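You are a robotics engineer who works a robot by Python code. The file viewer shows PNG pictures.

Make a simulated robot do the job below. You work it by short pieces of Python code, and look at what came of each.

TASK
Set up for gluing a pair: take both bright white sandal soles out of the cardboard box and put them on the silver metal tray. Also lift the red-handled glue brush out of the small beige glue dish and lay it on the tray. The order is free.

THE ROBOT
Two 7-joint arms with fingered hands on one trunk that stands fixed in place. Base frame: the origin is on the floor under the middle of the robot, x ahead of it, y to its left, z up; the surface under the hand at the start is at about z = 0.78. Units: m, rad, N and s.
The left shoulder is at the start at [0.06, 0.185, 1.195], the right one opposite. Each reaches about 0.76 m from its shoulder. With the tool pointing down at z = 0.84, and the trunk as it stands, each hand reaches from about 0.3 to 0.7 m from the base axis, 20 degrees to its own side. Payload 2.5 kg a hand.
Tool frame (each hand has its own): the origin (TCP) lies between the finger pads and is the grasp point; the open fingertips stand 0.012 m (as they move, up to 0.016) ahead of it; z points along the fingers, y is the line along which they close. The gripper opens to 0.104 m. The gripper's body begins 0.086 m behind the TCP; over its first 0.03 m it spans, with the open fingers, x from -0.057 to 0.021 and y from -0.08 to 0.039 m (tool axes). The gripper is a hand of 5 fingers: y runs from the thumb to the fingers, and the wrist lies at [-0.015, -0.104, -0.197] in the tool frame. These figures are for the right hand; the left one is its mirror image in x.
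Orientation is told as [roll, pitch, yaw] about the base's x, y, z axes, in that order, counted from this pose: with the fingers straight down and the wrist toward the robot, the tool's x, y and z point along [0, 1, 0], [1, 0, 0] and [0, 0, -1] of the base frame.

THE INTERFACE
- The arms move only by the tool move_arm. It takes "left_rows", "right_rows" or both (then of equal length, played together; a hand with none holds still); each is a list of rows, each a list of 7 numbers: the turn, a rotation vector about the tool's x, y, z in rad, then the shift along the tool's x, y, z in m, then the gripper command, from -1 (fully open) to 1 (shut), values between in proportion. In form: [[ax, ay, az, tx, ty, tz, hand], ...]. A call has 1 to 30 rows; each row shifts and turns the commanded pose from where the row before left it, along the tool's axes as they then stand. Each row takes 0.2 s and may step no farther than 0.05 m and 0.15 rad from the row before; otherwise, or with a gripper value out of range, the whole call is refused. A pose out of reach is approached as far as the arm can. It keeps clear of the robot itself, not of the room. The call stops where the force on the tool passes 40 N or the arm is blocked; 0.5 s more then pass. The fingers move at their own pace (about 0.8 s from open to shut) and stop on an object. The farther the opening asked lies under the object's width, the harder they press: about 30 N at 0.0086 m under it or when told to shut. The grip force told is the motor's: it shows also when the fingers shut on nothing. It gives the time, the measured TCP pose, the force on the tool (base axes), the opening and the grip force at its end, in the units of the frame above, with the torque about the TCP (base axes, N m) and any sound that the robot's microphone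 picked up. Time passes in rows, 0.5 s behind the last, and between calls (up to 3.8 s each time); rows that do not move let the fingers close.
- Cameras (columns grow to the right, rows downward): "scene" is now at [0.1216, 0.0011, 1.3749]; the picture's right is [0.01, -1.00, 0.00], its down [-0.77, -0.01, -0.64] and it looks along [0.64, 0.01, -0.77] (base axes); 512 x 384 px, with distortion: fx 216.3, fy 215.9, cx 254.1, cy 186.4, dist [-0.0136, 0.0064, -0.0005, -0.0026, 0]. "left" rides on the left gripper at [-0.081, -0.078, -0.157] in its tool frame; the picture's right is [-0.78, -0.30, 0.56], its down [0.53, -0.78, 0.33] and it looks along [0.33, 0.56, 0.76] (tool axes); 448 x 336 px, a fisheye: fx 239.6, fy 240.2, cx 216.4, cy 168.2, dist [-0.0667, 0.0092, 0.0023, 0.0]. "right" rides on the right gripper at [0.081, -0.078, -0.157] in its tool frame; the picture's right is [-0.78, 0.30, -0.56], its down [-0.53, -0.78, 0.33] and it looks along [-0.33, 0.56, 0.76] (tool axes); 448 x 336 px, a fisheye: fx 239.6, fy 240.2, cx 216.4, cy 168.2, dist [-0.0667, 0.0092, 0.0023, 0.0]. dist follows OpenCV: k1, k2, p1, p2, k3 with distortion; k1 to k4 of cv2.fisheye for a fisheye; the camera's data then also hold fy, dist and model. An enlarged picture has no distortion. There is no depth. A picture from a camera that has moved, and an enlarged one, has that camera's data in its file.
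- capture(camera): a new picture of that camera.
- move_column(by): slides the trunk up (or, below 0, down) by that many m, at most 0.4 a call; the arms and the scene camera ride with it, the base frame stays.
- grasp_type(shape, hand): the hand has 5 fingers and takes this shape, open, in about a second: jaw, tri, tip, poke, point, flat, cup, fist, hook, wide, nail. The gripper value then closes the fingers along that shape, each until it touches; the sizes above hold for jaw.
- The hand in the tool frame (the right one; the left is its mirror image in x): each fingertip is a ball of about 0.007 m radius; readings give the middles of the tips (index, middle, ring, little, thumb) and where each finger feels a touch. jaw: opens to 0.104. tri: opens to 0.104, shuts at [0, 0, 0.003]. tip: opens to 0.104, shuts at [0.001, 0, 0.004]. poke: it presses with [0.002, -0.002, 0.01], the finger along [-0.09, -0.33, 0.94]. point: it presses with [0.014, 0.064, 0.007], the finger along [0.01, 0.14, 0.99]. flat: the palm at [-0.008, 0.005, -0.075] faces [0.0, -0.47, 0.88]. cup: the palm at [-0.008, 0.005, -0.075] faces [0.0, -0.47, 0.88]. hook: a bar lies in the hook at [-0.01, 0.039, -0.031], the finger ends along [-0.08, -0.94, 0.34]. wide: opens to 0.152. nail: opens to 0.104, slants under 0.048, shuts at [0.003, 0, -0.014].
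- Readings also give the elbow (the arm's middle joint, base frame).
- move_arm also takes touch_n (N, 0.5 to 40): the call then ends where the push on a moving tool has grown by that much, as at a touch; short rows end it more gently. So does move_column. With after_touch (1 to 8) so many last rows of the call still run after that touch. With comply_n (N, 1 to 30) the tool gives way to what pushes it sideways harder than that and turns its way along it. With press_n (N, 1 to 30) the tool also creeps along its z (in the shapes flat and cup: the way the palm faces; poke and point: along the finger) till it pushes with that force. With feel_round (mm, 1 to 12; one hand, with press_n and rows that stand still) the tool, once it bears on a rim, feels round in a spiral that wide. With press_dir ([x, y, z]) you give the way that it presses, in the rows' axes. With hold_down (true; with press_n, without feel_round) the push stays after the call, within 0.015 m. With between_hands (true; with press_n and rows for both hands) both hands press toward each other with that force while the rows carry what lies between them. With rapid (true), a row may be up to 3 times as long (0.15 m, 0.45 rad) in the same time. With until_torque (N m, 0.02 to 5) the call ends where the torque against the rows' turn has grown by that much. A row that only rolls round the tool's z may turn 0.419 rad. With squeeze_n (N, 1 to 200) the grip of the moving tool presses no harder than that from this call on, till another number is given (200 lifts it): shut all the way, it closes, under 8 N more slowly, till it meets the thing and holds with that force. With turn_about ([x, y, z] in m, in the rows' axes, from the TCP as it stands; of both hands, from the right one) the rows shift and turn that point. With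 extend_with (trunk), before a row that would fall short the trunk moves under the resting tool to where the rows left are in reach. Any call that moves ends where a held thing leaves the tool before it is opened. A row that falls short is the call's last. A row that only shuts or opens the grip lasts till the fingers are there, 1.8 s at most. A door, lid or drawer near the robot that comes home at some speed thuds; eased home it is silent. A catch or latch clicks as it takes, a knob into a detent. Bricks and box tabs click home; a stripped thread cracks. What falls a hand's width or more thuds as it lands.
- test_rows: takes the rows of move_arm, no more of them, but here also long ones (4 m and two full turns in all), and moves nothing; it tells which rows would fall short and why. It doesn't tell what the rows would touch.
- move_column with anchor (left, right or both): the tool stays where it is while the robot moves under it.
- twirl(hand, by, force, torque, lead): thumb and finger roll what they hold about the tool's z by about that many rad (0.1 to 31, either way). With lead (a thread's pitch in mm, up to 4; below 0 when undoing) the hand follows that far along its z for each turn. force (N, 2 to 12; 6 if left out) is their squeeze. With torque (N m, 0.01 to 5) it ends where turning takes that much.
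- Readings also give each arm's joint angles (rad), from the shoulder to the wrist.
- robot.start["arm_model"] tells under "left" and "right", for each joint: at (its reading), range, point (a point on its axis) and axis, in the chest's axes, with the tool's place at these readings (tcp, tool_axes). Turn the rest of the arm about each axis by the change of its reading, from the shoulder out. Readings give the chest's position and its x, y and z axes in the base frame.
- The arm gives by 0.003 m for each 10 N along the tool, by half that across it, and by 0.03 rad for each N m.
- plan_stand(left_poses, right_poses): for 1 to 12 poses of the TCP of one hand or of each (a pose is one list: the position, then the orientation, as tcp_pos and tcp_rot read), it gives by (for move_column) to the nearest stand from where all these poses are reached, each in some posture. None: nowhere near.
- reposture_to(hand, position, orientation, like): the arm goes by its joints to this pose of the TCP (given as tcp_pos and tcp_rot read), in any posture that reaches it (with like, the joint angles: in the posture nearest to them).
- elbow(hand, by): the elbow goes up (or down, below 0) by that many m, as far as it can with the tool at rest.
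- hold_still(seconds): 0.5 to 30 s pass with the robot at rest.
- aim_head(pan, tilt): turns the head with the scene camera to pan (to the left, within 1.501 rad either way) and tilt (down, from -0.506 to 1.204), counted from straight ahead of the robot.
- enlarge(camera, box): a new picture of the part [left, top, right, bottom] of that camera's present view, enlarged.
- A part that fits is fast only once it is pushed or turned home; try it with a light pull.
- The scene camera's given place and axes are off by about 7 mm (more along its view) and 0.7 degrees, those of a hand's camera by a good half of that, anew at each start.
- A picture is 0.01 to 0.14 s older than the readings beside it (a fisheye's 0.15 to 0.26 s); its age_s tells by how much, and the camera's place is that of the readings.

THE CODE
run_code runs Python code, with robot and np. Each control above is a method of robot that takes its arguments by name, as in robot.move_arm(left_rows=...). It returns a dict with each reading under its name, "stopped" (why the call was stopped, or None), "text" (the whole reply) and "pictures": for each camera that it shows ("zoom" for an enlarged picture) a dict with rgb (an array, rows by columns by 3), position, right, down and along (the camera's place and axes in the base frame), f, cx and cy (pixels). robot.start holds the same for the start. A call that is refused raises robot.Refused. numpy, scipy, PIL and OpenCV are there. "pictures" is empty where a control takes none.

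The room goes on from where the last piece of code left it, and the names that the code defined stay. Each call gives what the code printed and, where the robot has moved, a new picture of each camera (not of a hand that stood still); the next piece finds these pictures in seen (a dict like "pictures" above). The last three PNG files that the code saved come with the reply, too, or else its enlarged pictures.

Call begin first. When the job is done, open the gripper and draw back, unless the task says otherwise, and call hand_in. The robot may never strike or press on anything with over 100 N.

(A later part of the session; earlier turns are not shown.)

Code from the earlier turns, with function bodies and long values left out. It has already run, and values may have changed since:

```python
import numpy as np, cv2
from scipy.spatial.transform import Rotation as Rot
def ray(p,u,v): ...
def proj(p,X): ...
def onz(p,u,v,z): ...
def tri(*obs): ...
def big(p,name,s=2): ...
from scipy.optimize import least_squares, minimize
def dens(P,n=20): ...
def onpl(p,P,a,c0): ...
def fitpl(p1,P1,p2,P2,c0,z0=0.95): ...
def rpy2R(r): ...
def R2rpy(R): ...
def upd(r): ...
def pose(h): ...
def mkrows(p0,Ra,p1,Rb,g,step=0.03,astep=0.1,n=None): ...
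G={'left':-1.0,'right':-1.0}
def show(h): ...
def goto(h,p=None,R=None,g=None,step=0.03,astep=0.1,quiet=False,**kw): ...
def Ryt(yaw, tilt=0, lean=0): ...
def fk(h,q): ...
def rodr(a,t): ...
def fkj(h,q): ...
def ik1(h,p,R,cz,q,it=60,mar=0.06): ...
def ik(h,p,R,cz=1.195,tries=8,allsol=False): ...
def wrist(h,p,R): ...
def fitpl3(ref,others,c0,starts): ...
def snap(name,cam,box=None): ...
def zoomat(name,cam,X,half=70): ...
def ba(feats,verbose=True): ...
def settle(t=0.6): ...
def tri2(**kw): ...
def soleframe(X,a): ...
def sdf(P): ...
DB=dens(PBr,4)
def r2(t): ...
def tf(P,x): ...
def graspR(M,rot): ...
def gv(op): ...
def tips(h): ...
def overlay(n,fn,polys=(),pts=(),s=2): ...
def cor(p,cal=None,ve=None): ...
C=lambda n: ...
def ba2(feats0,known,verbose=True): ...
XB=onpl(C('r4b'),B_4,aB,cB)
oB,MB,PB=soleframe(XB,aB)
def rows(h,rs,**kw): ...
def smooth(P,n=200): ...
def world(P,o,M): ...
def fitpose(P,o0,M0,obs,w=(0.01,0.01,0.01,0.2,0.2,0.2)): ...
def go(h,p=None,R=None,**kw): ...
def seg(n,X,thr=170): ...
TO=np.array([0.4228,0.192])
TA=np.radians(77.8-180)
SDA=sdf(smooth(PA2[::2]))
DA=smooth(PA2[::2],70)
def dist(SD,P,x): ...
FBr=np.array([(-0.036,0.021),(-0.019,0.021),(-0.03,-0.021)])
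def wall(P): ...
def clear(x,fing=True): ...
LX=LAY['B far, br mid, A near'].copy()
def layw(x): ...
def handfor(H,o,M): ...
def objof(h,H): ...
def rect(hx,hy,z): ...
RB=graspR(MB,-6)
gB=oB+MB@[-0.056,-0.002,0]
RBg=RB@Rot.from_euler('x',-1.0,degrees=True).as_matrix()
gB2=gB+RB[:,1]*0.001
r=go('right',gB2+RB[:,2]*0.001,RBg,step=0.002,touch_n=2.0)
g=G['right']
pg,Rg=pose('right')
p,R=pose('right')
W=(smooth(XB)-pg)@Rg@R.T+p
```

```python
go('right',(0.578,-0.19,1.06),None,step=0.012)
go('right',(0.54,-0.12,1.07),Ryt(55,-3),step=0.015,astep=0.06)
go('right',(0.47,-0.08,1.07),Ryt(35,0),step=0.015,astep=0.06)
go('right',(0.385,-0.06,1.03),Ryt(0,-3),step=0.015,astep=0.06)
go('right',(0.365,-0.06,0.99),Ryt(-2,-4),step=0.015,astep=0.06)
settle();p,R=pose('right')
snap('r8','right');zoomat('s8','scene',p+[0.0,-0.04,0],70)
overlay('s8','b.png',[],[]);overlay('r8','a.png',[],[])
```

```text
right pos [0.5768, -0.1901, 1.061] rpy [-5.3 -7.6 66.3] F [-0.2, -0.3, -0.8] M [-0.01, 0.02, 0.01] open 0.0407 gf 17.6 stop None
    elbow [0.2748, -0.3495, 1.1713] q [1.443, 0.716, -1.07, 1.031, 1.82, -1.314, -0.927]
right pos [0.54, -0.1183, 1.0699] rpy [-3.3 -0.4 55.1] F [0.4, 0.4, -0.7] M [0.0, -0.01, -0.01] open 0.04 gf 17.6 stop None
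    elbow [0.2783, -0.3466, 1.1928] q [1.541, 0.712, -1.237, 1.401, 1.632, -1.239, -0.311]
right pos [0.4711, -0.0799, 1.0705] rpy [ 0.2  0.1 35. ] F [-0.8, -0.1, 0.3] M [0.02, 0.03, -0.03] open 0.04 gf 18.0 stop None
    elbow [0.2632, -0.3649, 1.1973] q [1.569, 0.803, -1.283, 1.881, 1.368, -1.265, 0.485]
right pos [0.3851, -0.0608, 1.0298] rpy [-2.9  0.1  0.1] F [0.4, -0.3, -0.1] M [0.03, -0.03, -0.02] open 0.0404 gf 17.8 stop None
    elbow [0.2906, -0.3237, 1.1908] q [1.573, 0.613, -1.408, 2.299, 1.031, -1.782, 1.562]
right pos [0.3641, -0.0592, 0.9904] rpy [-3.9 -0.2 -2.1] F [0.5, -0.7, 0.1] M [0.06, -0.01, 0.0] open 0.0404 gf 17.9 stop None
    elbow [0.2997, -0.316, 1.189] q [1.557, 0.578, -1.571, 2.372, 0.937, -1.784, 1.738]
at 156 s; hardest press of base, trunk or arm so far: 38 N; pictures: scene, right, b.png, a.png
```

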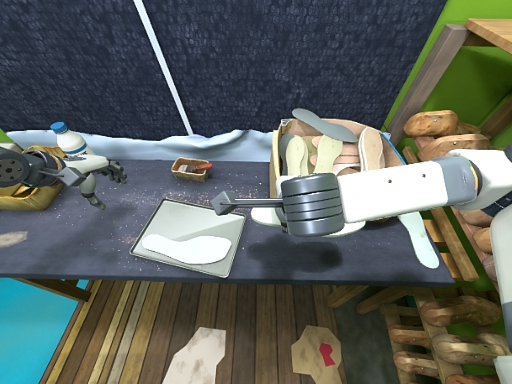

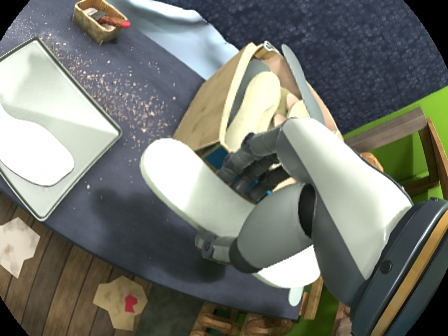

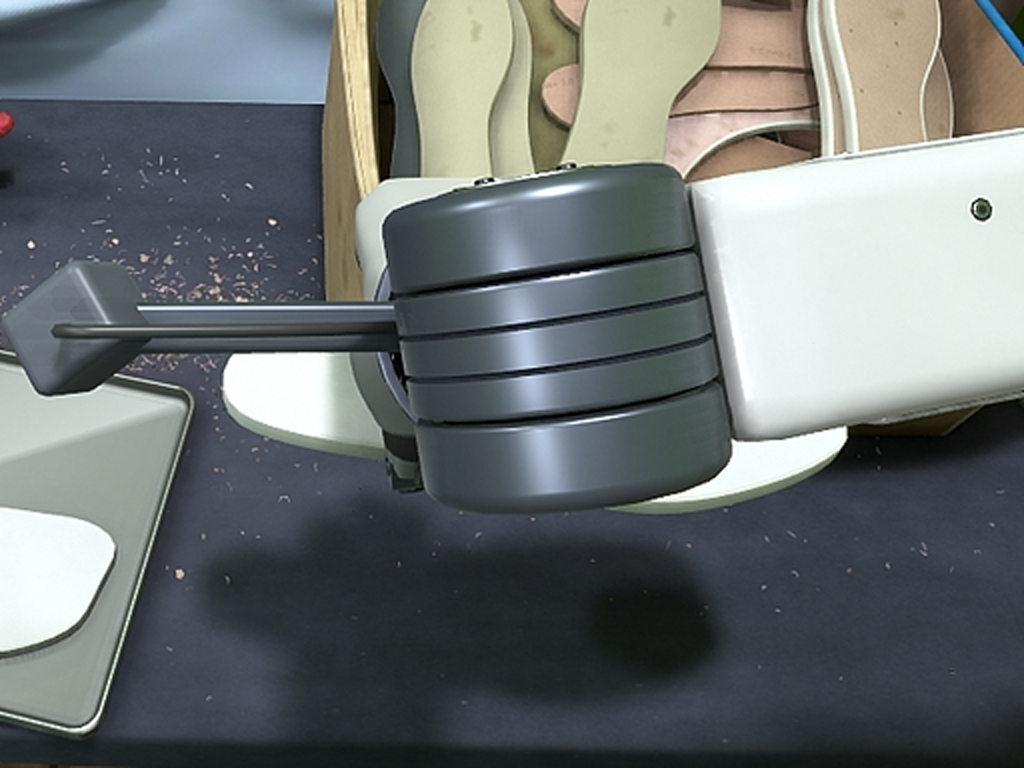

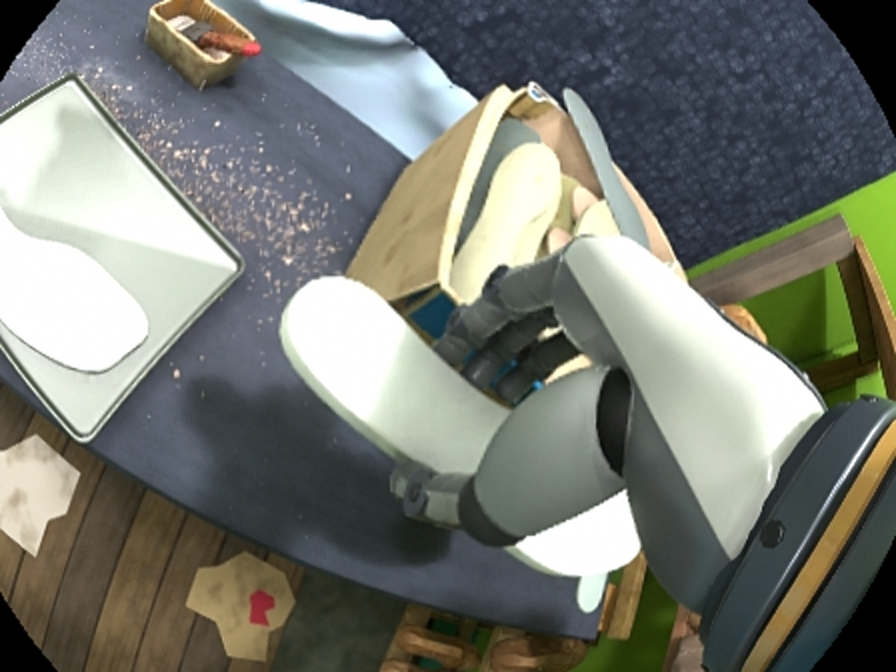

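```python
Rp=Ryt(-4,-3,0)
go('right',(0.365,-0.058,0.90),Rp,step=0.015)
go('right',(0.365,-0.058,0.818),Rp,step=0.015)
r=go('right',(0.365,-0.058,0.790),Rp,step=0.003,touch_n=3.0)
print([l for l in r['text'].split('\n') if 'touch' in l])
settle();show('right');print(tips('right'))
```

```text
right pos [0.3643, -0.0574, 0.8986] rpy [-3.5  0.2 -3.6] F [-0.8, 0.5, -0.9] M [0.04, -0.03, 0.01] open 0.0402 gf 17.9 stop None
    elbow [0.297, -0.311, 1.1374] q [1.365, 0.555, -1.791, 2.286, 0.616, -1.672, 1.824]
right pos [0.3649, -0.0599, 0.8188] rpy [-2.9 -0.1 -4.1] F [-0.1, -0.4, 0.1] M [0.02, -0.02, -0.02] open 0.0402 gf 18.3 stop None
    elbow [0.283, -0.304, 1.0962] q [1.187, 0.525, -1.932, 2.112, 0.361, -1.532, 1.883]
right pos [0.3657, -0.0574, 0.7925] rpy [-2.9 -0.2 -4.1] F [-0.5, 0.8, 0.8] M [0.01, -0.04, 0.0] open 0.0402 gf 18.4 stop stopped in row 10 (right hand): the force on the tool changed by as much as was asked; the commanded pose now lies on the row's line, as far along as the tool got
    elbow [0.2825, -0.3026, 1.0829] q [1.147, 0.497, -1.97, 2.035, 0.311, -1.484, 1.909]
['right_touch: [[0.0071, 0.0265, 0.0043], [-0.0096, 0.0234, 0.0042], [-0.0293, 0.0278, 0.0021], -, [-0.0002, -0.0203, 0.0031]]']
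right pos [0.3657, -0.0574, 0.7925] rpy [-2.9 -0.2 -4.1] F [-0.7, -0.3, 0.2] M [-0.01, -0.05, 0.04] open 0.0402 gf 17.3 stop None
[[ 0.3959 -0.0535  0.7886]
 [ 0.3936 -0.071   0.7892]
 [ 0.3956 -0.0871  0.7928]
 [ 0.3889 -0.1002  0.8062]
 [ 0.3397 -0.0549  0.7893]]
at 163 s; hardest press of base, trunk or arm so far: 38 N; pictures: scene, right
```

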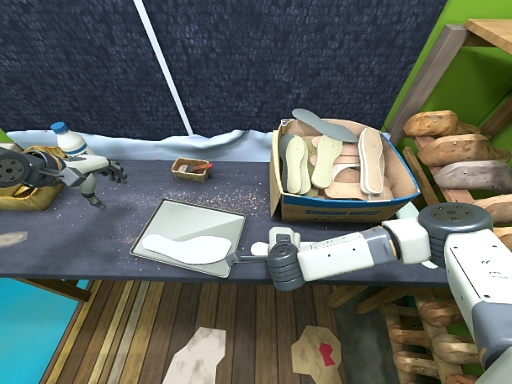

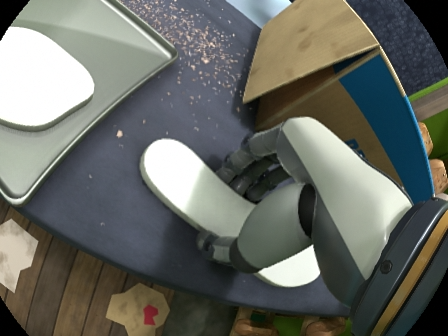

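```python
rows('right',[[0,0,0,0,0,0,gv(0.05)],[0,0,0,0,0,0,gv(0.06)],[0,0,0,0,0,0,gv(0.07)],[0,0,0,0,0,0,gv(0.07)]])
p,R=pose('right')
go('right',p+[0,0,0.04],None,step=0.01)
go('right',(0.365,-0.06,0.99),Ryt(-2,-4),step=0.025)
go('right',(0.385,-0.06,1.03),Ryt(0,-3),step=0.025)
go('right',(0.47,-0.08,1.07),Ryt(35,0),step=0.025)
go('right',(0.54,-0.12,1.07),Ryt(55,-3),step=0.025)
go('right',(0.578,-0.20,1.07),Ryt(64,-6),step=0.025)
settle()
zoomat('s12','scene',(0.36,-0.1,0.79),42);zoomat('s14','scene',(0.42,0.19,0.79),52)
P=seg('s12',(0.365,-0.12,0.79),140)
XB2=np.array([onz(C('s12'),u,v,0.791) for u,v in P]);oB2,MB2,PB2=soleframe(XB2,[0.791,0.,0.])
print(oB2,MB2,PB2.min(0),PB2.max(0))
D=dens(PB2,50)
for x in np.arange(-0.12,0.11,0.01):
    s=D[abs(D[:,0]-x)<0.0005,1]
    if len(s):print(' %.2f: %.4f %.4f'%(x,s.min(),s.max()),end=';')
overlay('s12','a.png',[XB2]);overlay('s14','b.png',[])
```

```text
right pos [0.3658, -0.0575, 0.7924] rpy [-2.9 -0.2 -4.1] F [-0.2, -1.3, -0.3] M [0.02, -0.03, 0.0] open 0.0696 gf 0.0 stop None
right pos [0.366, -0.0591, 0.8319] rpy [-2.9 -0.2 -4.1] F [-0.2, -0.5, 0.2] M [-0.02, -0.01, 0.0] open 0.0697 gf 0.0 stop None
    elbow [0.2847, -0.3036, 1.0991] q [1.21, 0.532, -1.902, 2.147, 0.396, -1.562, 1.868]
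right pos [0.3645, -0.0597, 0.991] rpy [-3.8  0.4 -2.2] F [0.1, 0.3, 0.3] M [0.01, -0.02, -0.02] open 0.0697 gf 0.2 stop None
    elbow [0.2983, -0.3142, 1.1847] q [1.539, 0.576, -1.548, 2.363, 0.939, -1.792, 1.724]
right pos [0.3853, -0.0587, 1.0303] rpy [-3.3 -0.3  0.4] F [-0.1, 0.2, 0.2] M [0.0, -0.01, 0.0] open 0.0697 gf 0.0 stop None
    elbow [0.291, -0.3224, 1.2076] q [1.616, 0.611, -1.473, 2.299, 1.031, -1.744, 1.59]
right pos [0.471, -0.0813, 1.0683] rpy [ 0.3 -0.2 34.9] F [0.6, -0.7, 0.5] M [0.01, -0.02, 0.01] open 0.0697 gf 0.1 stop None
    elbow [0.2613, -0.367, 1.2022] q [1.585, 0.817, -1.325, 1.892, 1.367, -1.23, 0.496]
right pos [0.5375, -0.1205, 1.0709] rpy [-2.8  0.1 54.8] F [0.4, 0.0, -0.3] M [-0.01, 0.01, 0.01] open 0.0697 gf 0.0 stop None
    elbow [0.2761, -0.3479, 1.1951] q [1.543, 0.724, -1.253, 1.414, 1.639, -1.229, -0.302]
right pos [0.5796, -0.1999, 1.0709] rpy [-6.4  0.1 64.1] F [-0.4, 0.7, 0.5] M [-0.01, 0.02, 0.0] open 0.0697 gf 0.0 stop None
    elbow [0.2838, -0.3376, 1.1955] q [1.541, 0.674, -1.175, 0.99, 1.745, -1.361, -0.862]
[ 0.3636 -0.1161  0.791 ] [[ 0.0444 -0.999  -0.    ]
 [ 0.999   0.0444 -0.    ]
 [ 0.      0.      1.    ]] [-0.1046 -0.0387] [0.1297 0.041 ]
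 -0.10: -0.0223 0.0170; -0.09: -0.0339 0.0237; -0.08: -0.0374 0.0286; -0.07: -0.0386 0.0325; -0.06: -0.0387 0.0358; -0.05: -0.0384 0.0385; -0.04: -0.0381 0.0402; -0.03: -0.0378 0.0409; -0.02: -0.0375 0.0407; -0.01: -0.0356 0.0395; -0.00: -0.0318 0.0377; 0.01: -0.0265 0.0352; 0.02: -0.0215 0.0327; 0.03: -0.0191 0.0302; 0.04: -0.0185 0.0277; 0.05: -0.0190 0.0257; 0.06: -0.0201 0.0239; 0.07: -0.0217 0.0225; 0.08: -0.0237 0.0210; 0.09: -0.0261 0.0194; 0.10: -0.0279 0.0174;
at 174 s; hardest press of base, trunk or arm so far: 38 N; pictures: scene, right, a.png, b.png
```

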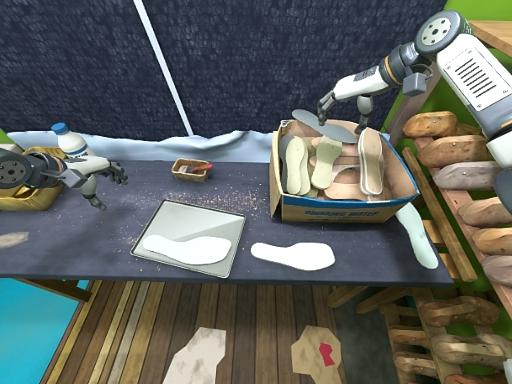

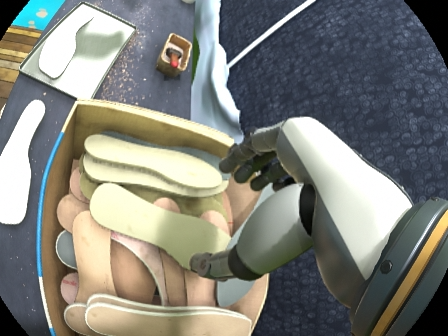

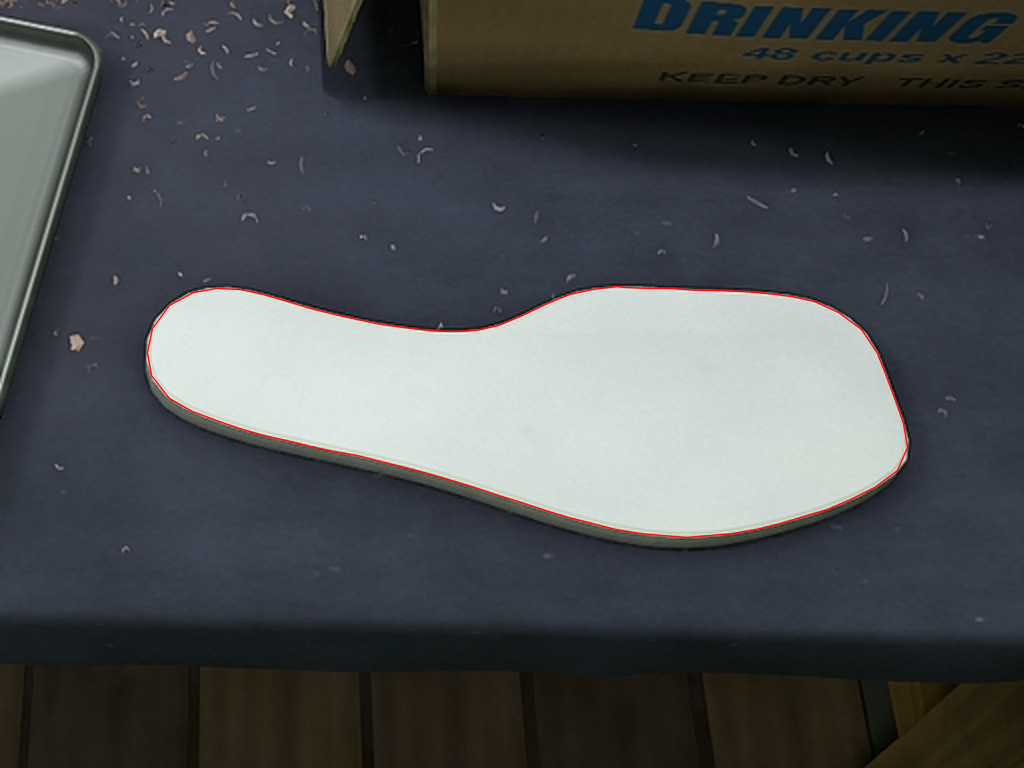

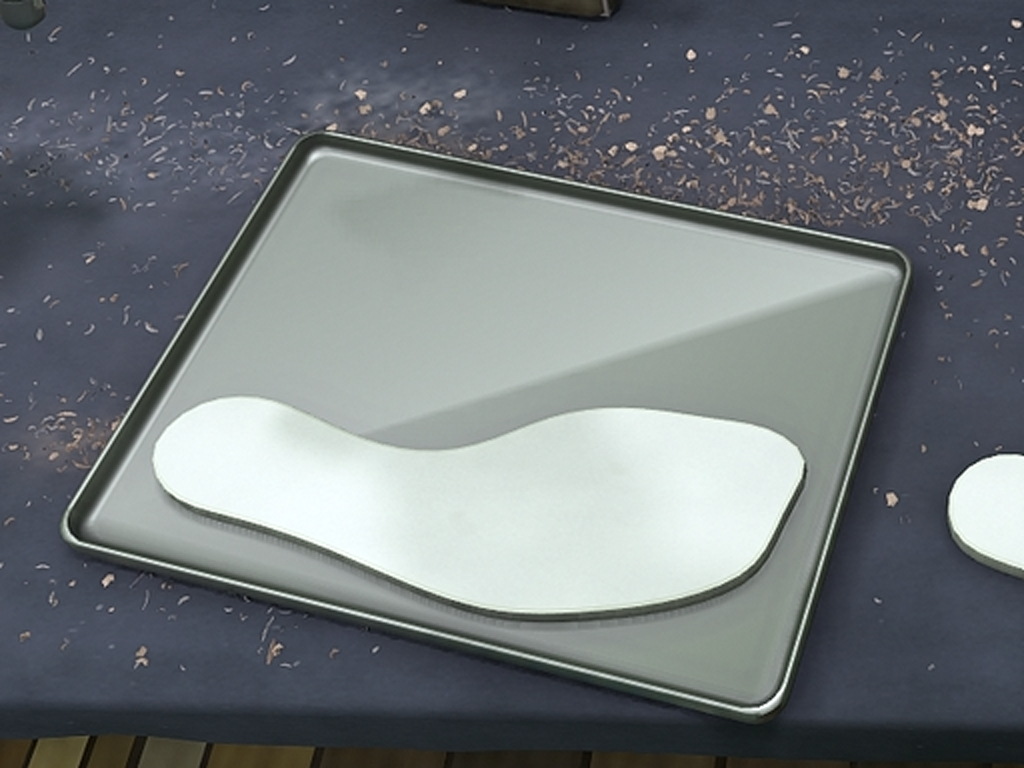

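```python
from scipy.special import logsumexp
MB2=MB2@np.diag([-1.,-1,1]);PB2=-PB2
rim={'far':[(400,147),(600,188),(800,231)],'right':[(895,315),(850,470),(805,635)],'near':[(150,568),(400,628),(700,700)],'left':[(270,183),(180,330),(100,462)]}
RP={k:np.array([onz(C('s14'),u/2-.25,v/2-.25,0.793)[:2] for u,v in p]) for k,p in rim.items()}
def rr(x):
    L={k:(p-x[:2])@r2(x[2]) for k,p in RP.items()}
    return np.r_[L['far'][:,1]-x[4],L['near'][:,1]+x[4],L['right'][:,0]-x[3],L['left'][:,0]+x[3]]
s=least_squares(rr,[*TO,TA,.143,.099]);print(s.x,np.degrees(s.x[2])+180,s.fun)
TO=s.x[:2];TA=s.x[2]
P=seg('s14',(0.375,0.187,0.794),195);XAt=np.array([onz(C('s14'),u,v,0.794) for u,v in P]);oAt,MAt,PAt=soleframe(XAt,[0.794,0.,0.])
if MAt[1,0]>0: MAt=MAt@np.diag([-1.,-1,1]);PAt=-PAt
xa=np.r_[(oAt[:2]-TO)@r2(TA),(np.arctan2(MAt[1,0],MAt[0,0])-TA+np.pi)%(2*np.pi)-np.pi];print('A',xa,PAt.min(0),PAt.max(0))
DBs=smooth(PB2[::2],60);SDB=sdf(smooth(PB2[::2]))
FB=np.array([(-0.046,0.029),(-0.063,0.031),(-0.079,0.034),(-0.06,-0.034)])
def clear(x):
    a,b,c=tf(DA,xa),tf(DBs,x[:3]),tf(DB,x[3:]);f=tf(FB,x[:3]);g=tf(FBr,x[3:])
    return np.r_[wall(np.vstack([b,c])),dist(SDB,a,x[:3]),dist(SDA,c,xa),dist(SDB,c,x[:3]),wall(f)-0.004,wall(g)-0.001,dist(SDA,g,xa)-0.001,dist(SDB,g,x[:3])-0.001]
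o=minimize(lambda x:logsumexp(-clear(x)/0.001),LX[3:],method='BFGS',options=dict(maxiter=100,eps=2e-4));xb=o.x[:3];xc=o.x[3:];print(o.x,clear(o.x).min())
def W3(P,x,z=0.794):return np.c_[TO+tf(P,x)@r2(TA).T,np.full(len(P),z)]
overlay('s14','b.png',[W3(DA,xa),W3(DBs,xb),W3(DB,xc),rect(s.x[3],s.x[4],0.793)],W3(FB,xb,0.791))
RL=graspR(MB2,-9);gL=oB2+MB2@[-0.056,-0.0025,0];RLg=RL@Rot.from_euler('x',-0.7,degrees=True).as_matrix();print(gL,np.degrees(R2rpy(RLg)))
go('left',(0.38,0.12,0.90),RLg,g=gv(0.064),step=0.03)
go('left',gL+[0,0,0.04],RLg,step=0.02);settle()
snap('l5f','left');overlay('l5f','a.png',[XB2],tips('left'))
```

```text
[ 0.4194  0.1922 -1.7723  0.1437  0.0993] 78.45292505744091 [ 0.0009  0.0003 -0.0012 -0.0003 -0.      0.0004 -0.0005 -0.0003  0.0008 -0.0002 -0.0001  0.0003]
A [ 0.0146 -0.0442  0.1414] [-0.1397 -0.0431] [0.1146 0.0407]
[ 0.0231  0.0502 -0.0088 -0.063   0.0008  3.0275] 0.005825861652511947
[ 0.3635 -0.06    0.791 ] [  0.      -0.7    -11.5471]
left pos [0.3794, 0.1187, 0.9005] rpy [  0.1  -0.5 -11.3] F [-0.3, -0.2, -0.1] M [-0.01, 0.03, 0.0] open 0.0634 gf 0.1 stop None
    elbow [0.1666, 0.3821, 1.0443] q [0.56, 0.89, -0.915, 2.354, 0.466, -1.436, 0.962]
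left pos [0.3633, -0.0589, 0.831] rpy [  0.1  -0.8 -11.7] F [-0.6, 0.3, -0.1] M [-0.05, -0.01, -0.02] open 0.0634 gf 0.1 stop None
    elbow [0.2117, 0.2268, 0.9712] q [0.576, 0.227, -1.274, 1.939, 0.031, -1.581, 1.121]
at 179 s; hardest press of base, trunk or arm so far: 38 N; pictures: scene, left, b.png, a.png
```

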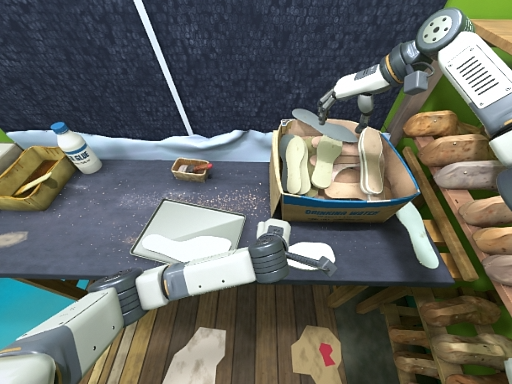

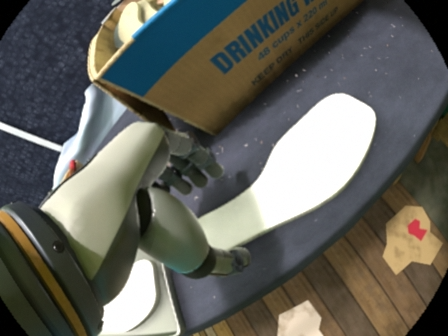

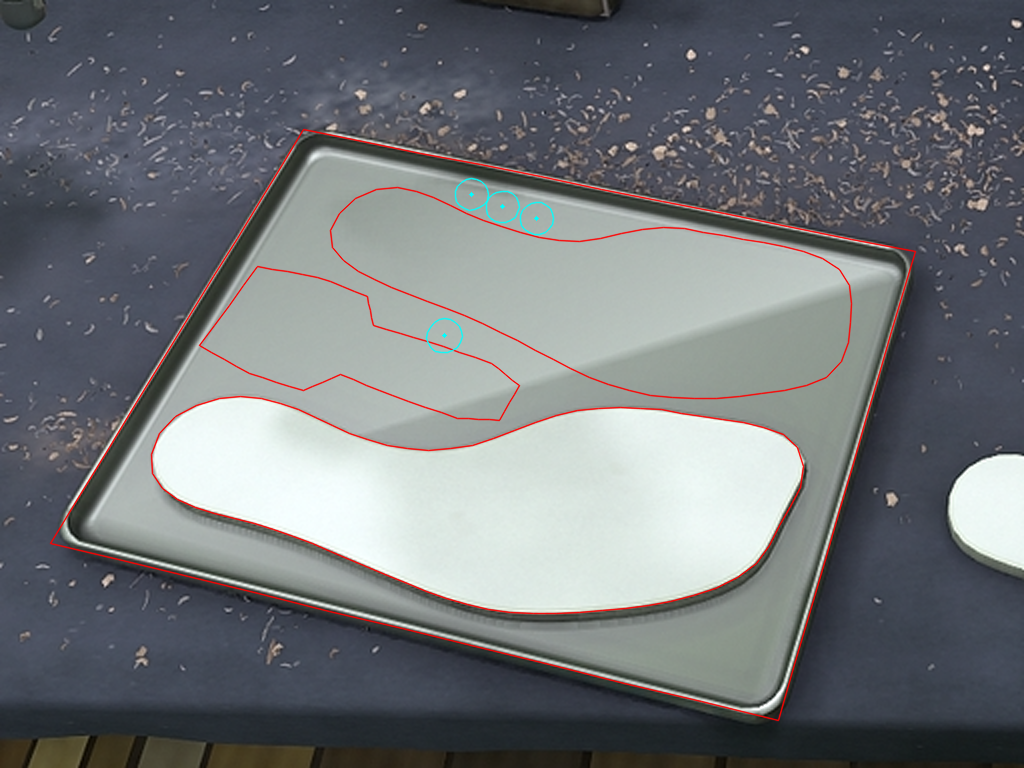

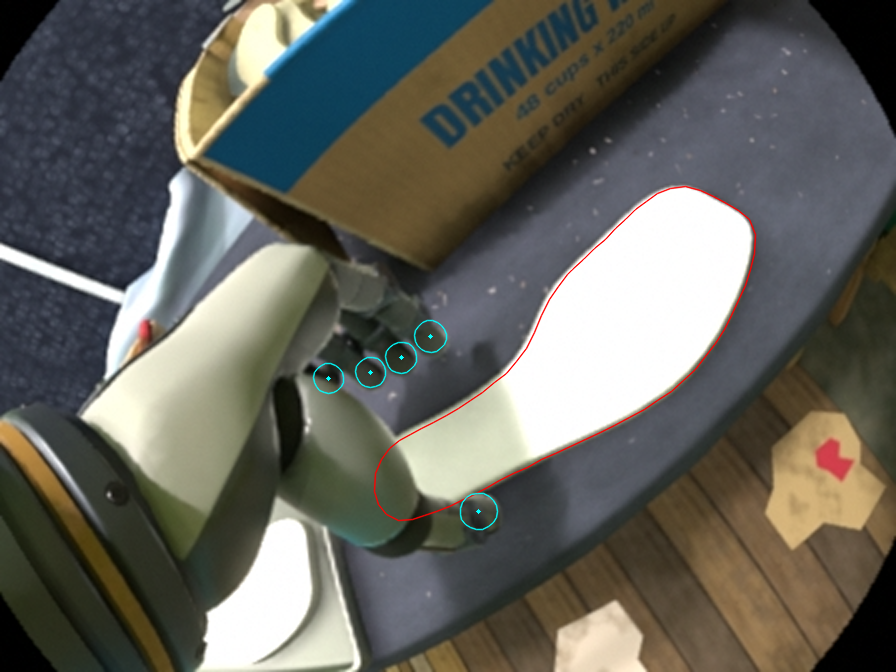

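```python
go('left',gL+[0,0,0.012],RLg,step=0.012)
r=go('left',gL+[0,0,-0.003],RLg,step=0.002,touch_n=2.5)
print([l for l in r['text'].split('\n') if 'touch' in l]);print((tips('left')-oB2)@MB2)
rows('left',[[0,0,0,0,0,0,gv(0.058)],[0,0,0,0,0,0,gv(0.053)],[0,0,0,0,0,0,gv(0.049)],[0,0,0,0,0,0,1],[0,0,0,0,0,0,1]],squeeze_n=5)
rows('left',[[0,0,0,0,0,0,1]]*2,squeeze_n=10)
rows('left',[[0,0,0,0,0,0,1]]*2,squeeze_n=18)
pg,Rg=pose('left')
rows('left',[[0,0,0,0,0,-0.003,1]]*4+[[0,0,0,0,0,-0.006,1]]*6)
settle();snap('l7f','left')
p,R=pose('left');zoomat('s15','scene',p+[0,-0.04,0],50)
W=(XB2-pg)@Rg@R.T+p;overlay('l7f','b.png',[W]);overlay('s15','c.png',[W])
```

```text
left pos [0.3623, -0.0591, 0.8019] rpy [  0.   -0.7 -11.7] F [0.3, 0.9, -0.1] M [-0.03, -0.01, -0.01] open 0.0634 gf 0.0 stop None
    elbow [0.199, 0.2294, 0.9667] q [0.536, 0.234, -1.3, 1.862, -0.014, -1.489, 1.143]
left pos [0.3639, -0.0596, 0.7912] rpy [ -0.1  -0.7 -11.7] F [0.3, -0.2, 1.4] M [0.02, 0.0, 0.0] open 0.0634 gf 0.0 stop stopped in row 7 (left hand): the force on the tool changed by as much as was asked; the commanded pose now lies on the row's line, as far along as the tool got
    elbow [0.199, 0.2275, 0.964] q [0.525, 0.23, -1.302, 1.827, -0.024, -1.454, 1.145]
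['left_touch: [-, -, -, -, [-0.004, -0.0451, 0.0115]]']
[[-0.044   0.0358 -0.0028]
 [-0.0611  0.0382 -0.003 ]
 [-0.0767  0.0411  0.0005]
 [-0.0921  0.0457  0.0122]
 [-0.0627 -0.0414 -0.0035]]
left pos [0.3639, -0.0596, 0.7914] rpy [ -0.1  -0.7 -11.2] F [-0.5, 0.5, 1.4] M [0.01, -0.01, 0.01] open 0.0427 gf 4.7 stop None
    ['left_touch: [[-0.0076, 0.0229, 0.0044], [0.0117, 0.0229, 0.0043], [0.0279, 0.0227, 0.0006], -, [-0.0013, -0.0237, 0.0038]]']
left pos [0.3637, -0.0596, 0.7915] rpy [ -0.1  -0.7 -11.2] F [0.1, -0.1, 0.4] M [-0.03, 0.01, -0.02] open 0.0409 gf 10.3 stop None
    ['left_touch: [[-0.0069, 0.0246, 0.0042], [0.0107, 0.0229, 0.0044], [0.0265, 0.0233, 0.0006], -, [0.0, -0.0226, 0.0036]]']
left pos [0.3639, -0.0596, 0.7914] rpy [ -0.1  -0.7 -11.2] F [0.3, 0.4, 1.2] M [0.0, 0.02, -0.03] open 0.0397 gf 17.9 stop None
    ['left_touch: [[-0.0067, 0.0243, 0.0036], [0.011, 0.0245, 0.0038], [0.027, 0.0236, 0.0014], -, [0.0001, -0.0218, 0.0038]]']
left pos [0.3623, -0.061, 0.8404] rpy [  0.1  -0.7 -11.2] F [0.1, -1.2, -0.1] M [0.03, -0.04, 0.01] open 0.0393 gf 17.9 stop None
    ['left_touch: [[-0.0059, 0.0244, 0.0035], [0.0111, 0.0241, 0.0038], [0.0278, 0.0229, 0.0008], -, [0.0003, -0.0221, 0.0031]]']
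at 188 s; hardest press of base, trunk or arm so far: 38 N; pictures: scene, left, b.png, c.png
```

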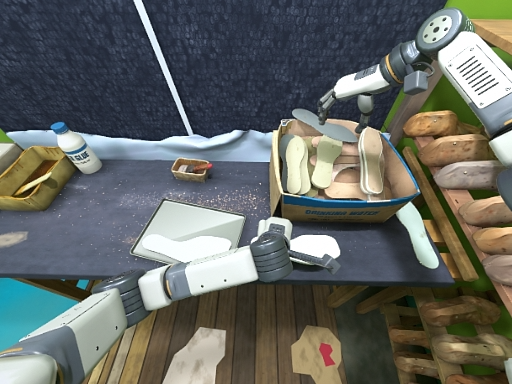

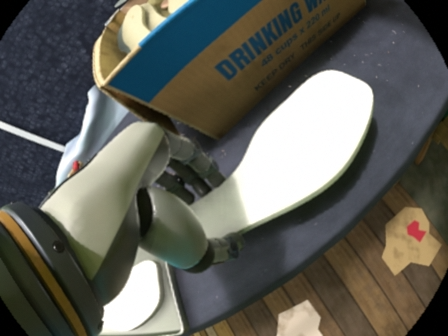

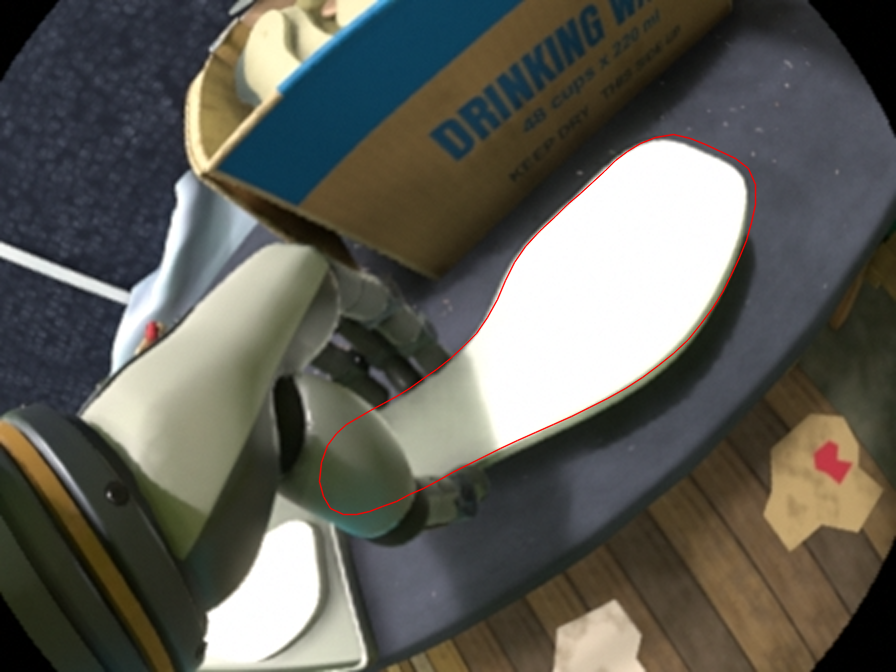

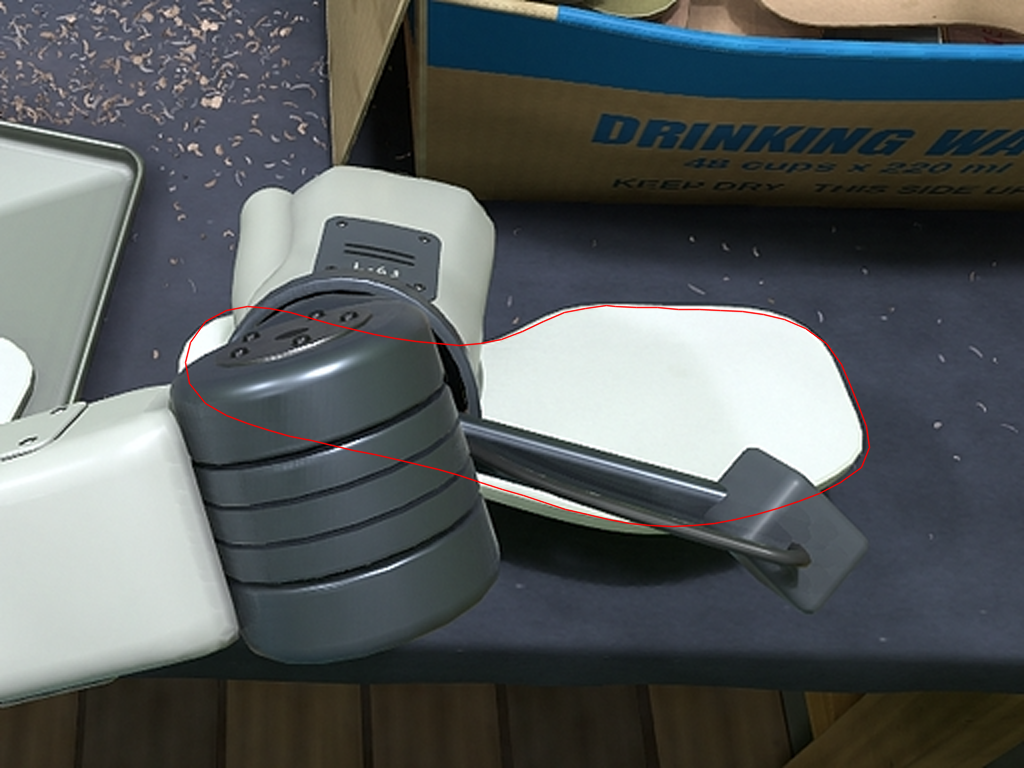

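```python
HB=(Rg.T@(oB2-MB2[:,0]*0.0025-pg),Rg.T@MB2)
ot,Mt=layw(xb);ot[2]=0.795;pt,Rt=handfor(HB,ot,Mt);print(ot,pt,np.degrees(R2rpy(Rt)))
go('left',(0.365,-0.05,0.86),None,step=0.012)
go('left',(0.39,0.20,0.865),Rt,step=0.018)
go('left',pt+[0,0,0.06],Rt,step=0.015)
go('left',pt+[0,0,0.018],Rt,step=0.008);go('left',pt+[0,0,0.016],Rt,step=0.008);settle();show('left')
W=world(PB2,*objof('left',HB))
snap('l7f','left');zoomat('s14','scene',(0.42,0.19,0.79),52)
overlay('l7f','b.png',[W,rect(.1437,.0993,0.793)]);overlay('s14','c.png',[W,rect(.1437,.0993,0.793)])
```

```text
[0.464  0.1595 0.795 ] [0.4732 0.2127 0.7954] [ -0.0573  -0.7448 -20.6795]
left pos [0.3665, -0.0484, 0.8587] rpy [  0.1  -0.7 -11.2] F [-0.2, 0.4, -0.8] M [0.02, 0.0, 0.02] open 0.0393 gf 18.0 stop None
    elbow [0.2169, 0.23, 0.9753] q [0.586, 0.232, -1.204, 2.021, 0.066, -1.67, 1.072]
left pos [0.3907, 0.1987, 0.8666] rpy [ -0.1  -0.6 -20.6] F [-0.4, 0.0, -0.7] M [0.01, -0.04, 0.02] open 0.0393 gf 18.1 stop None
    elbow [0.116, 0.4336, 1.1062] q [0.464, 1.239, -0.888, 2.194, 0.7, -0.885, 0.675]
left pos [0.472, 0.2115, 0.8553] rpy [  0.1  -0.9 -21.2] F [-1.0, -0.3, 0.0] M [0.03, -0.04, 0.0] open 0.0393 gf 17.4 stop None
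    elbow [0.1628, 0.4074, 1.0762] q [0.639, 1.026, -0.906, 1.819, 0.881, -0.876, 0.37]
left pos [0.4733, 0.2139, 0.8122] rpy [ -0.3  -0.9 -20.6] F [-0.5, 0.3, -0.7] M [0.02, -0.01, 0.02] open 0.0393 gf 17.5 stop None
    elbow [0.1618, 0.4018, 1.0635] q [0.597, 0.983, -0.963, 1.717, 0.824, -0.761, 0.377]
left pos [0.4744, 0.2131, 0.8115] rpy [  0.1  -0.8 -20.5] F [-0.7, -0.3, -0.4] M [0.0, 0.0, 0.01] open 0.0393 gf 17.7 stop None
    elbow [0.1619, 0.3985, 1.0603] q [0.597, 0.976, -0.965, 1.719, 0.806, -0.77, 0.386]
left pos [0.4744, 0.2132, 0.8116] rpy [  0.2  -0.7 -20.6] F [0.8, 0.0, -1.3] M [0.02, 0.01, 0.01] open 0.0393 gf 17.7 stop None
at 197 s; hardest press of base, trunk or arm so far: 38 N; pictures: scene, left, b.png, c.png
```

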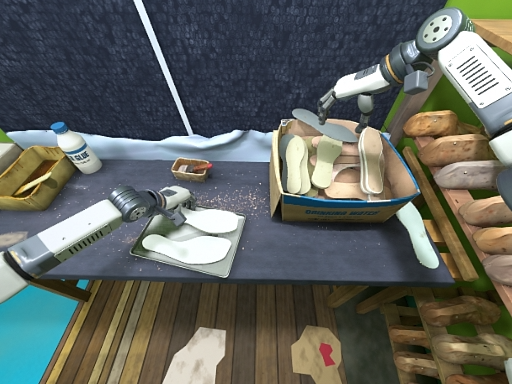

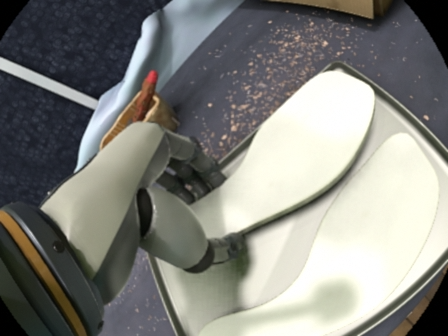

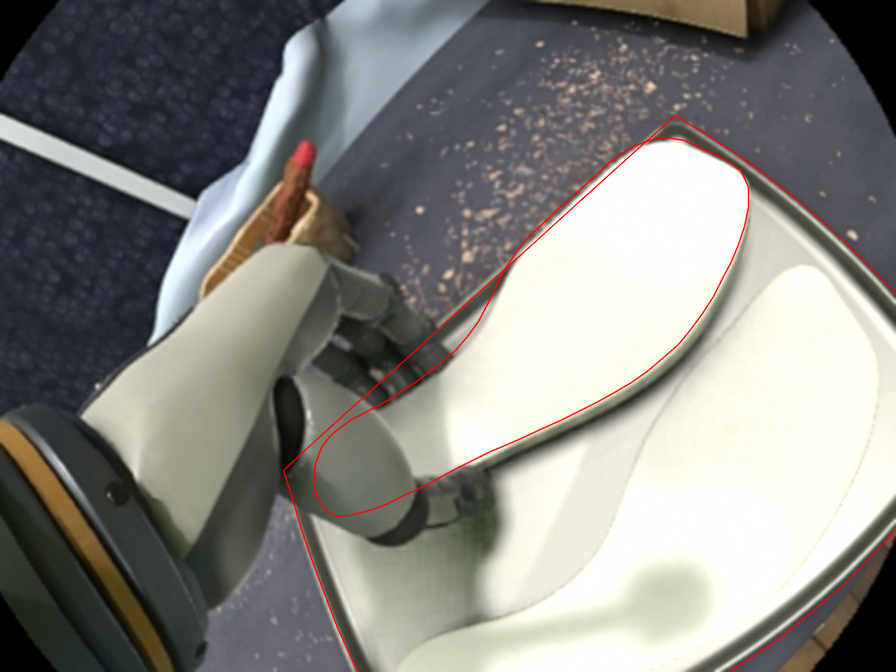

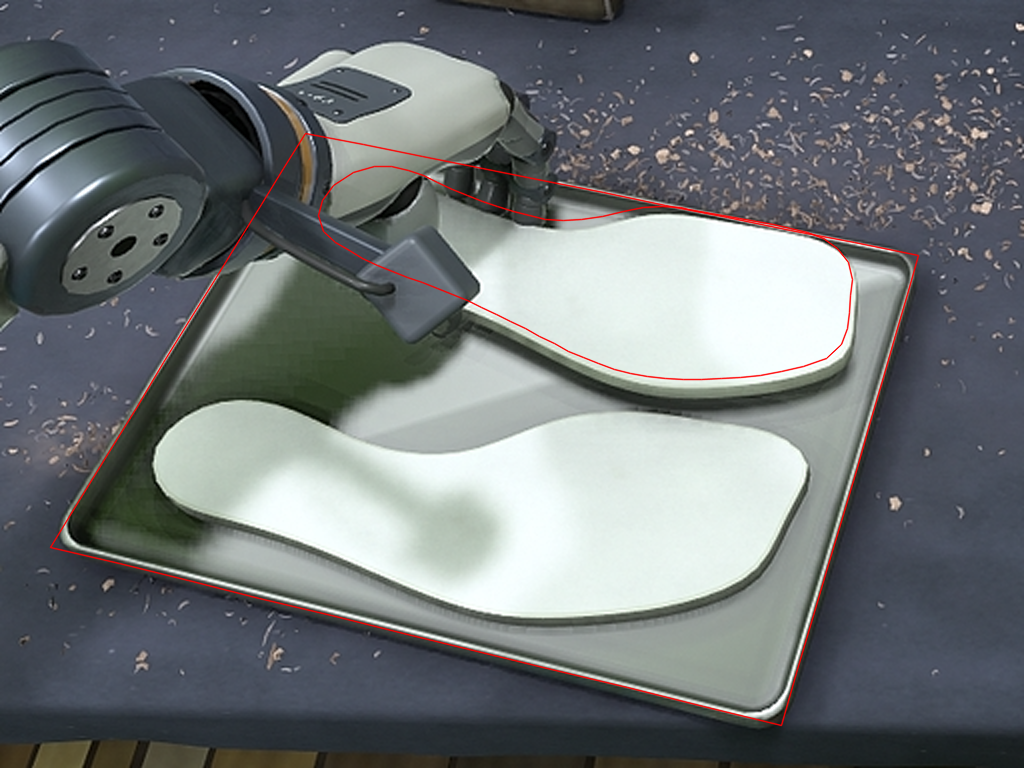

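```python
r=go('left',pt+[0,0,-0.003],Rt,step=0.002,touch_n=3.0)
print([l for l in r['text'].split('\n') if 'touch' in l]);settle();show('left');print(tips('left'))
snap('l7f','left');zoomat('s14','scene',(0.46,0.17,0.79),36)
overlay('l7f','b.png',[]);overlay('s14','c.png',[])
```

```text
left pos [0.4722, 0.212, 0.7974] rpy [ -0.1  -0.7 -20.5] F [-0.4, -0.1, 1.4] M [0.02, 0.01, -0.02] open 0.0381 gf 18.0 stop stopped in row 10 (left hand): the force on the tool changed by as much as was asked; the commanded pose now lies on the row's line, as far along as the tool got
    elbow [0.1624, 0.3954, 1.0514] q [0.579, 0.951, -0.972, 1.679, 0.794, -0.74, 0.377]
['left_touch: [[-0.0069, 0.0228, 0.0037], [0.0107, 0.0236, 0.0029], [0.0281, 0.0232, 0.0009], -, [0.0004, -0.0217, 0.0035]]']
left pos [0.4736, 0.2108, 0.7974] rpy [ -0.1  -0.7 -20.5] F [0.6, -0.1, 0.0] M [-0.01, 0.02, 0.02] open 0.0381 gf 18.0 stop None
[[0.4976 0.1952 0.7936]
 [0.5034 0.2116 0.7953]
 [0.5099 0.2277 0.7985]
 [0.5108 0.243  0.8094]
 [0.4481 0.2205 0.7938]]
at 200 s; hardest press of base, trunk or arm so far: 38 N; pictures: scene, left, b.png, c.png
```

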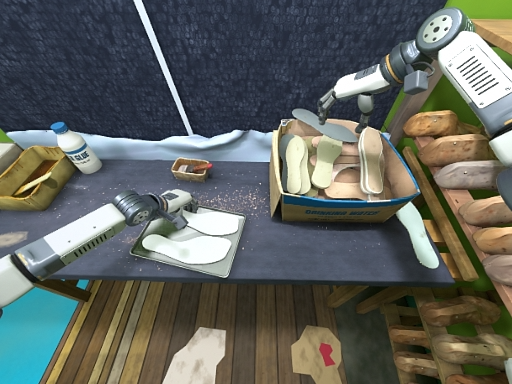

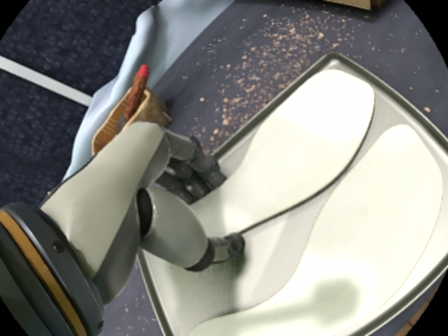

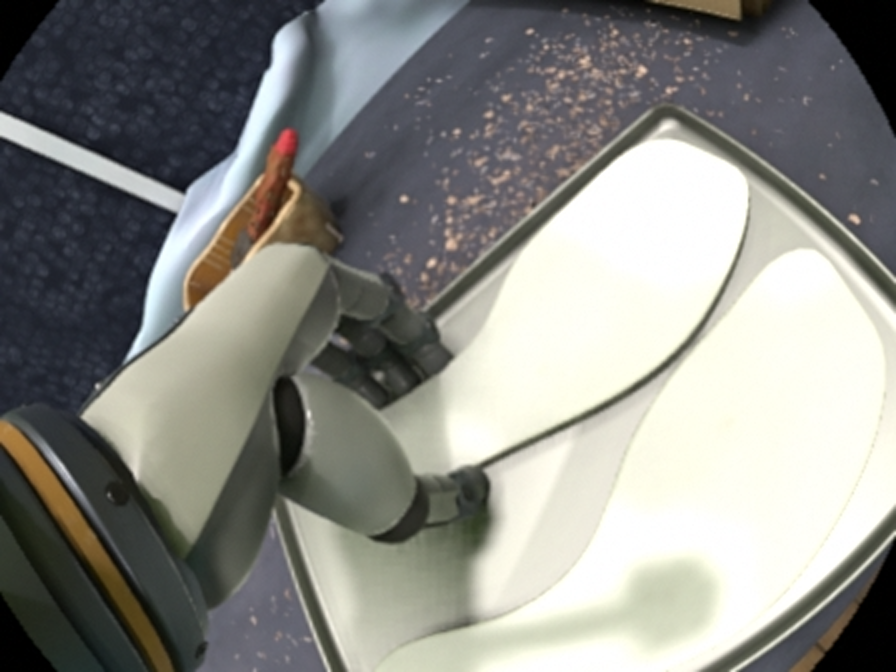

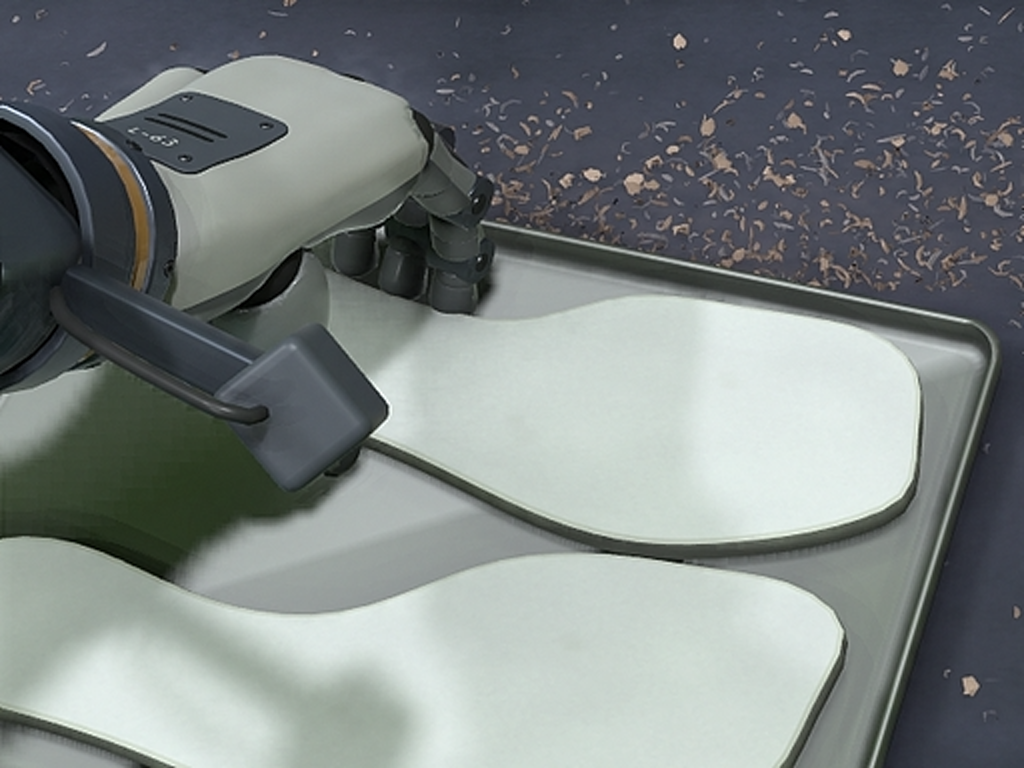

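```python
rows('left',[[0,0,0,0,0,0.001,1]])
rows('left',[[0,0,0,0,0,0,gv(0.045)],[0,0,0,0,0,0,gv(0.049)],[0,0,0,0,0,0,gv(0.049)]])
rows('left',[[0,0,0,0,0,-0.004,gv(0.049)]]*4+[[0,0,0,0,0,-0.015,gv(0.06)]]*3)
go('left',(0.58,0.31,0.95),Ryt(-10),step=0.03);settle()
zoomat('s14','scene',(0.42,0.19,0.79),52);zoomat('l8','left',(0.655,0.215,0.82),60)
P=seg('s14',(0.464,0.16,0.795),195);XBt=np.array([onz(C('s14'),u,v,0.795) for u,v in P])
P=seg('s14',(0.375,0.187,0.794),195);XAt=np.array([onz(C('s14'),u,v,0.794) for u,v in P])
BRP=np.array([[0.6543,0.2608,0.8093],[0.657,0.243,0.8204],[0.6524,0.2085,0.8315],[0.6536,0.1913,0.8409],[0.6488,0.1753,0.8464]])
overlay('s14','c.png',[XAt,XBt,W3(DB,xc),rect(.1437,.0993,0.793)]);overlay('l8','b.png',[],BRP)
```

```text
left pos [0.4736, 0.2109, 0.7972] rpy [ -0.1  -0.7 -20.5] F [-0.5, 0.3, 1.7] M [0.05, 0.08, -0.02] open 0.0381 gf 18.3 stop None
    ['left_touch: [[-0.0064, 0.0232, 0.0045], [0.0105, 0.0229, 0.0026], [0.0285, 0.0225, 0.0015], -, [0.0001, -0.0237, 0.0037]]']
left pos [0.472, 0.2115, 0.7955] rpy [ -0.1  -0.7 -20.5] F [0.1, -0.2, 2.6] M [0.04, 0.07, 0.01] open 0.0477 gf 0.0 stop None
    ['left_touch: [-, -, -, -, [-0.0039, -0.0349, 0.012]]']
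left pos [0.4715, 0.2122, 0.8567] rpy [ -0.1  -0.7 -20.5] F [-0.3, 0.0, 0.3] M [-0.02, -0.02, -0.03] open 0.0594 gf 0.0 stop None
left pos [0.582, 0.3109, 0.9499] rpy [ -0.3   0.2 -10.3] F [1.0, -0.3, 0.6] M [-0.03, 0.0, -0.02] open 0.0594 gf 0.1 stop None
    elbow [0.2289, 0.3828, 1.1095] q [1.042, 0.869, -0.833, 1.25, 1.131, -1.107, 0.042]
at 206 s; hardest press of base, trunk or arm so far: 38 N; pictures: scene, left, c.png, b.png
```

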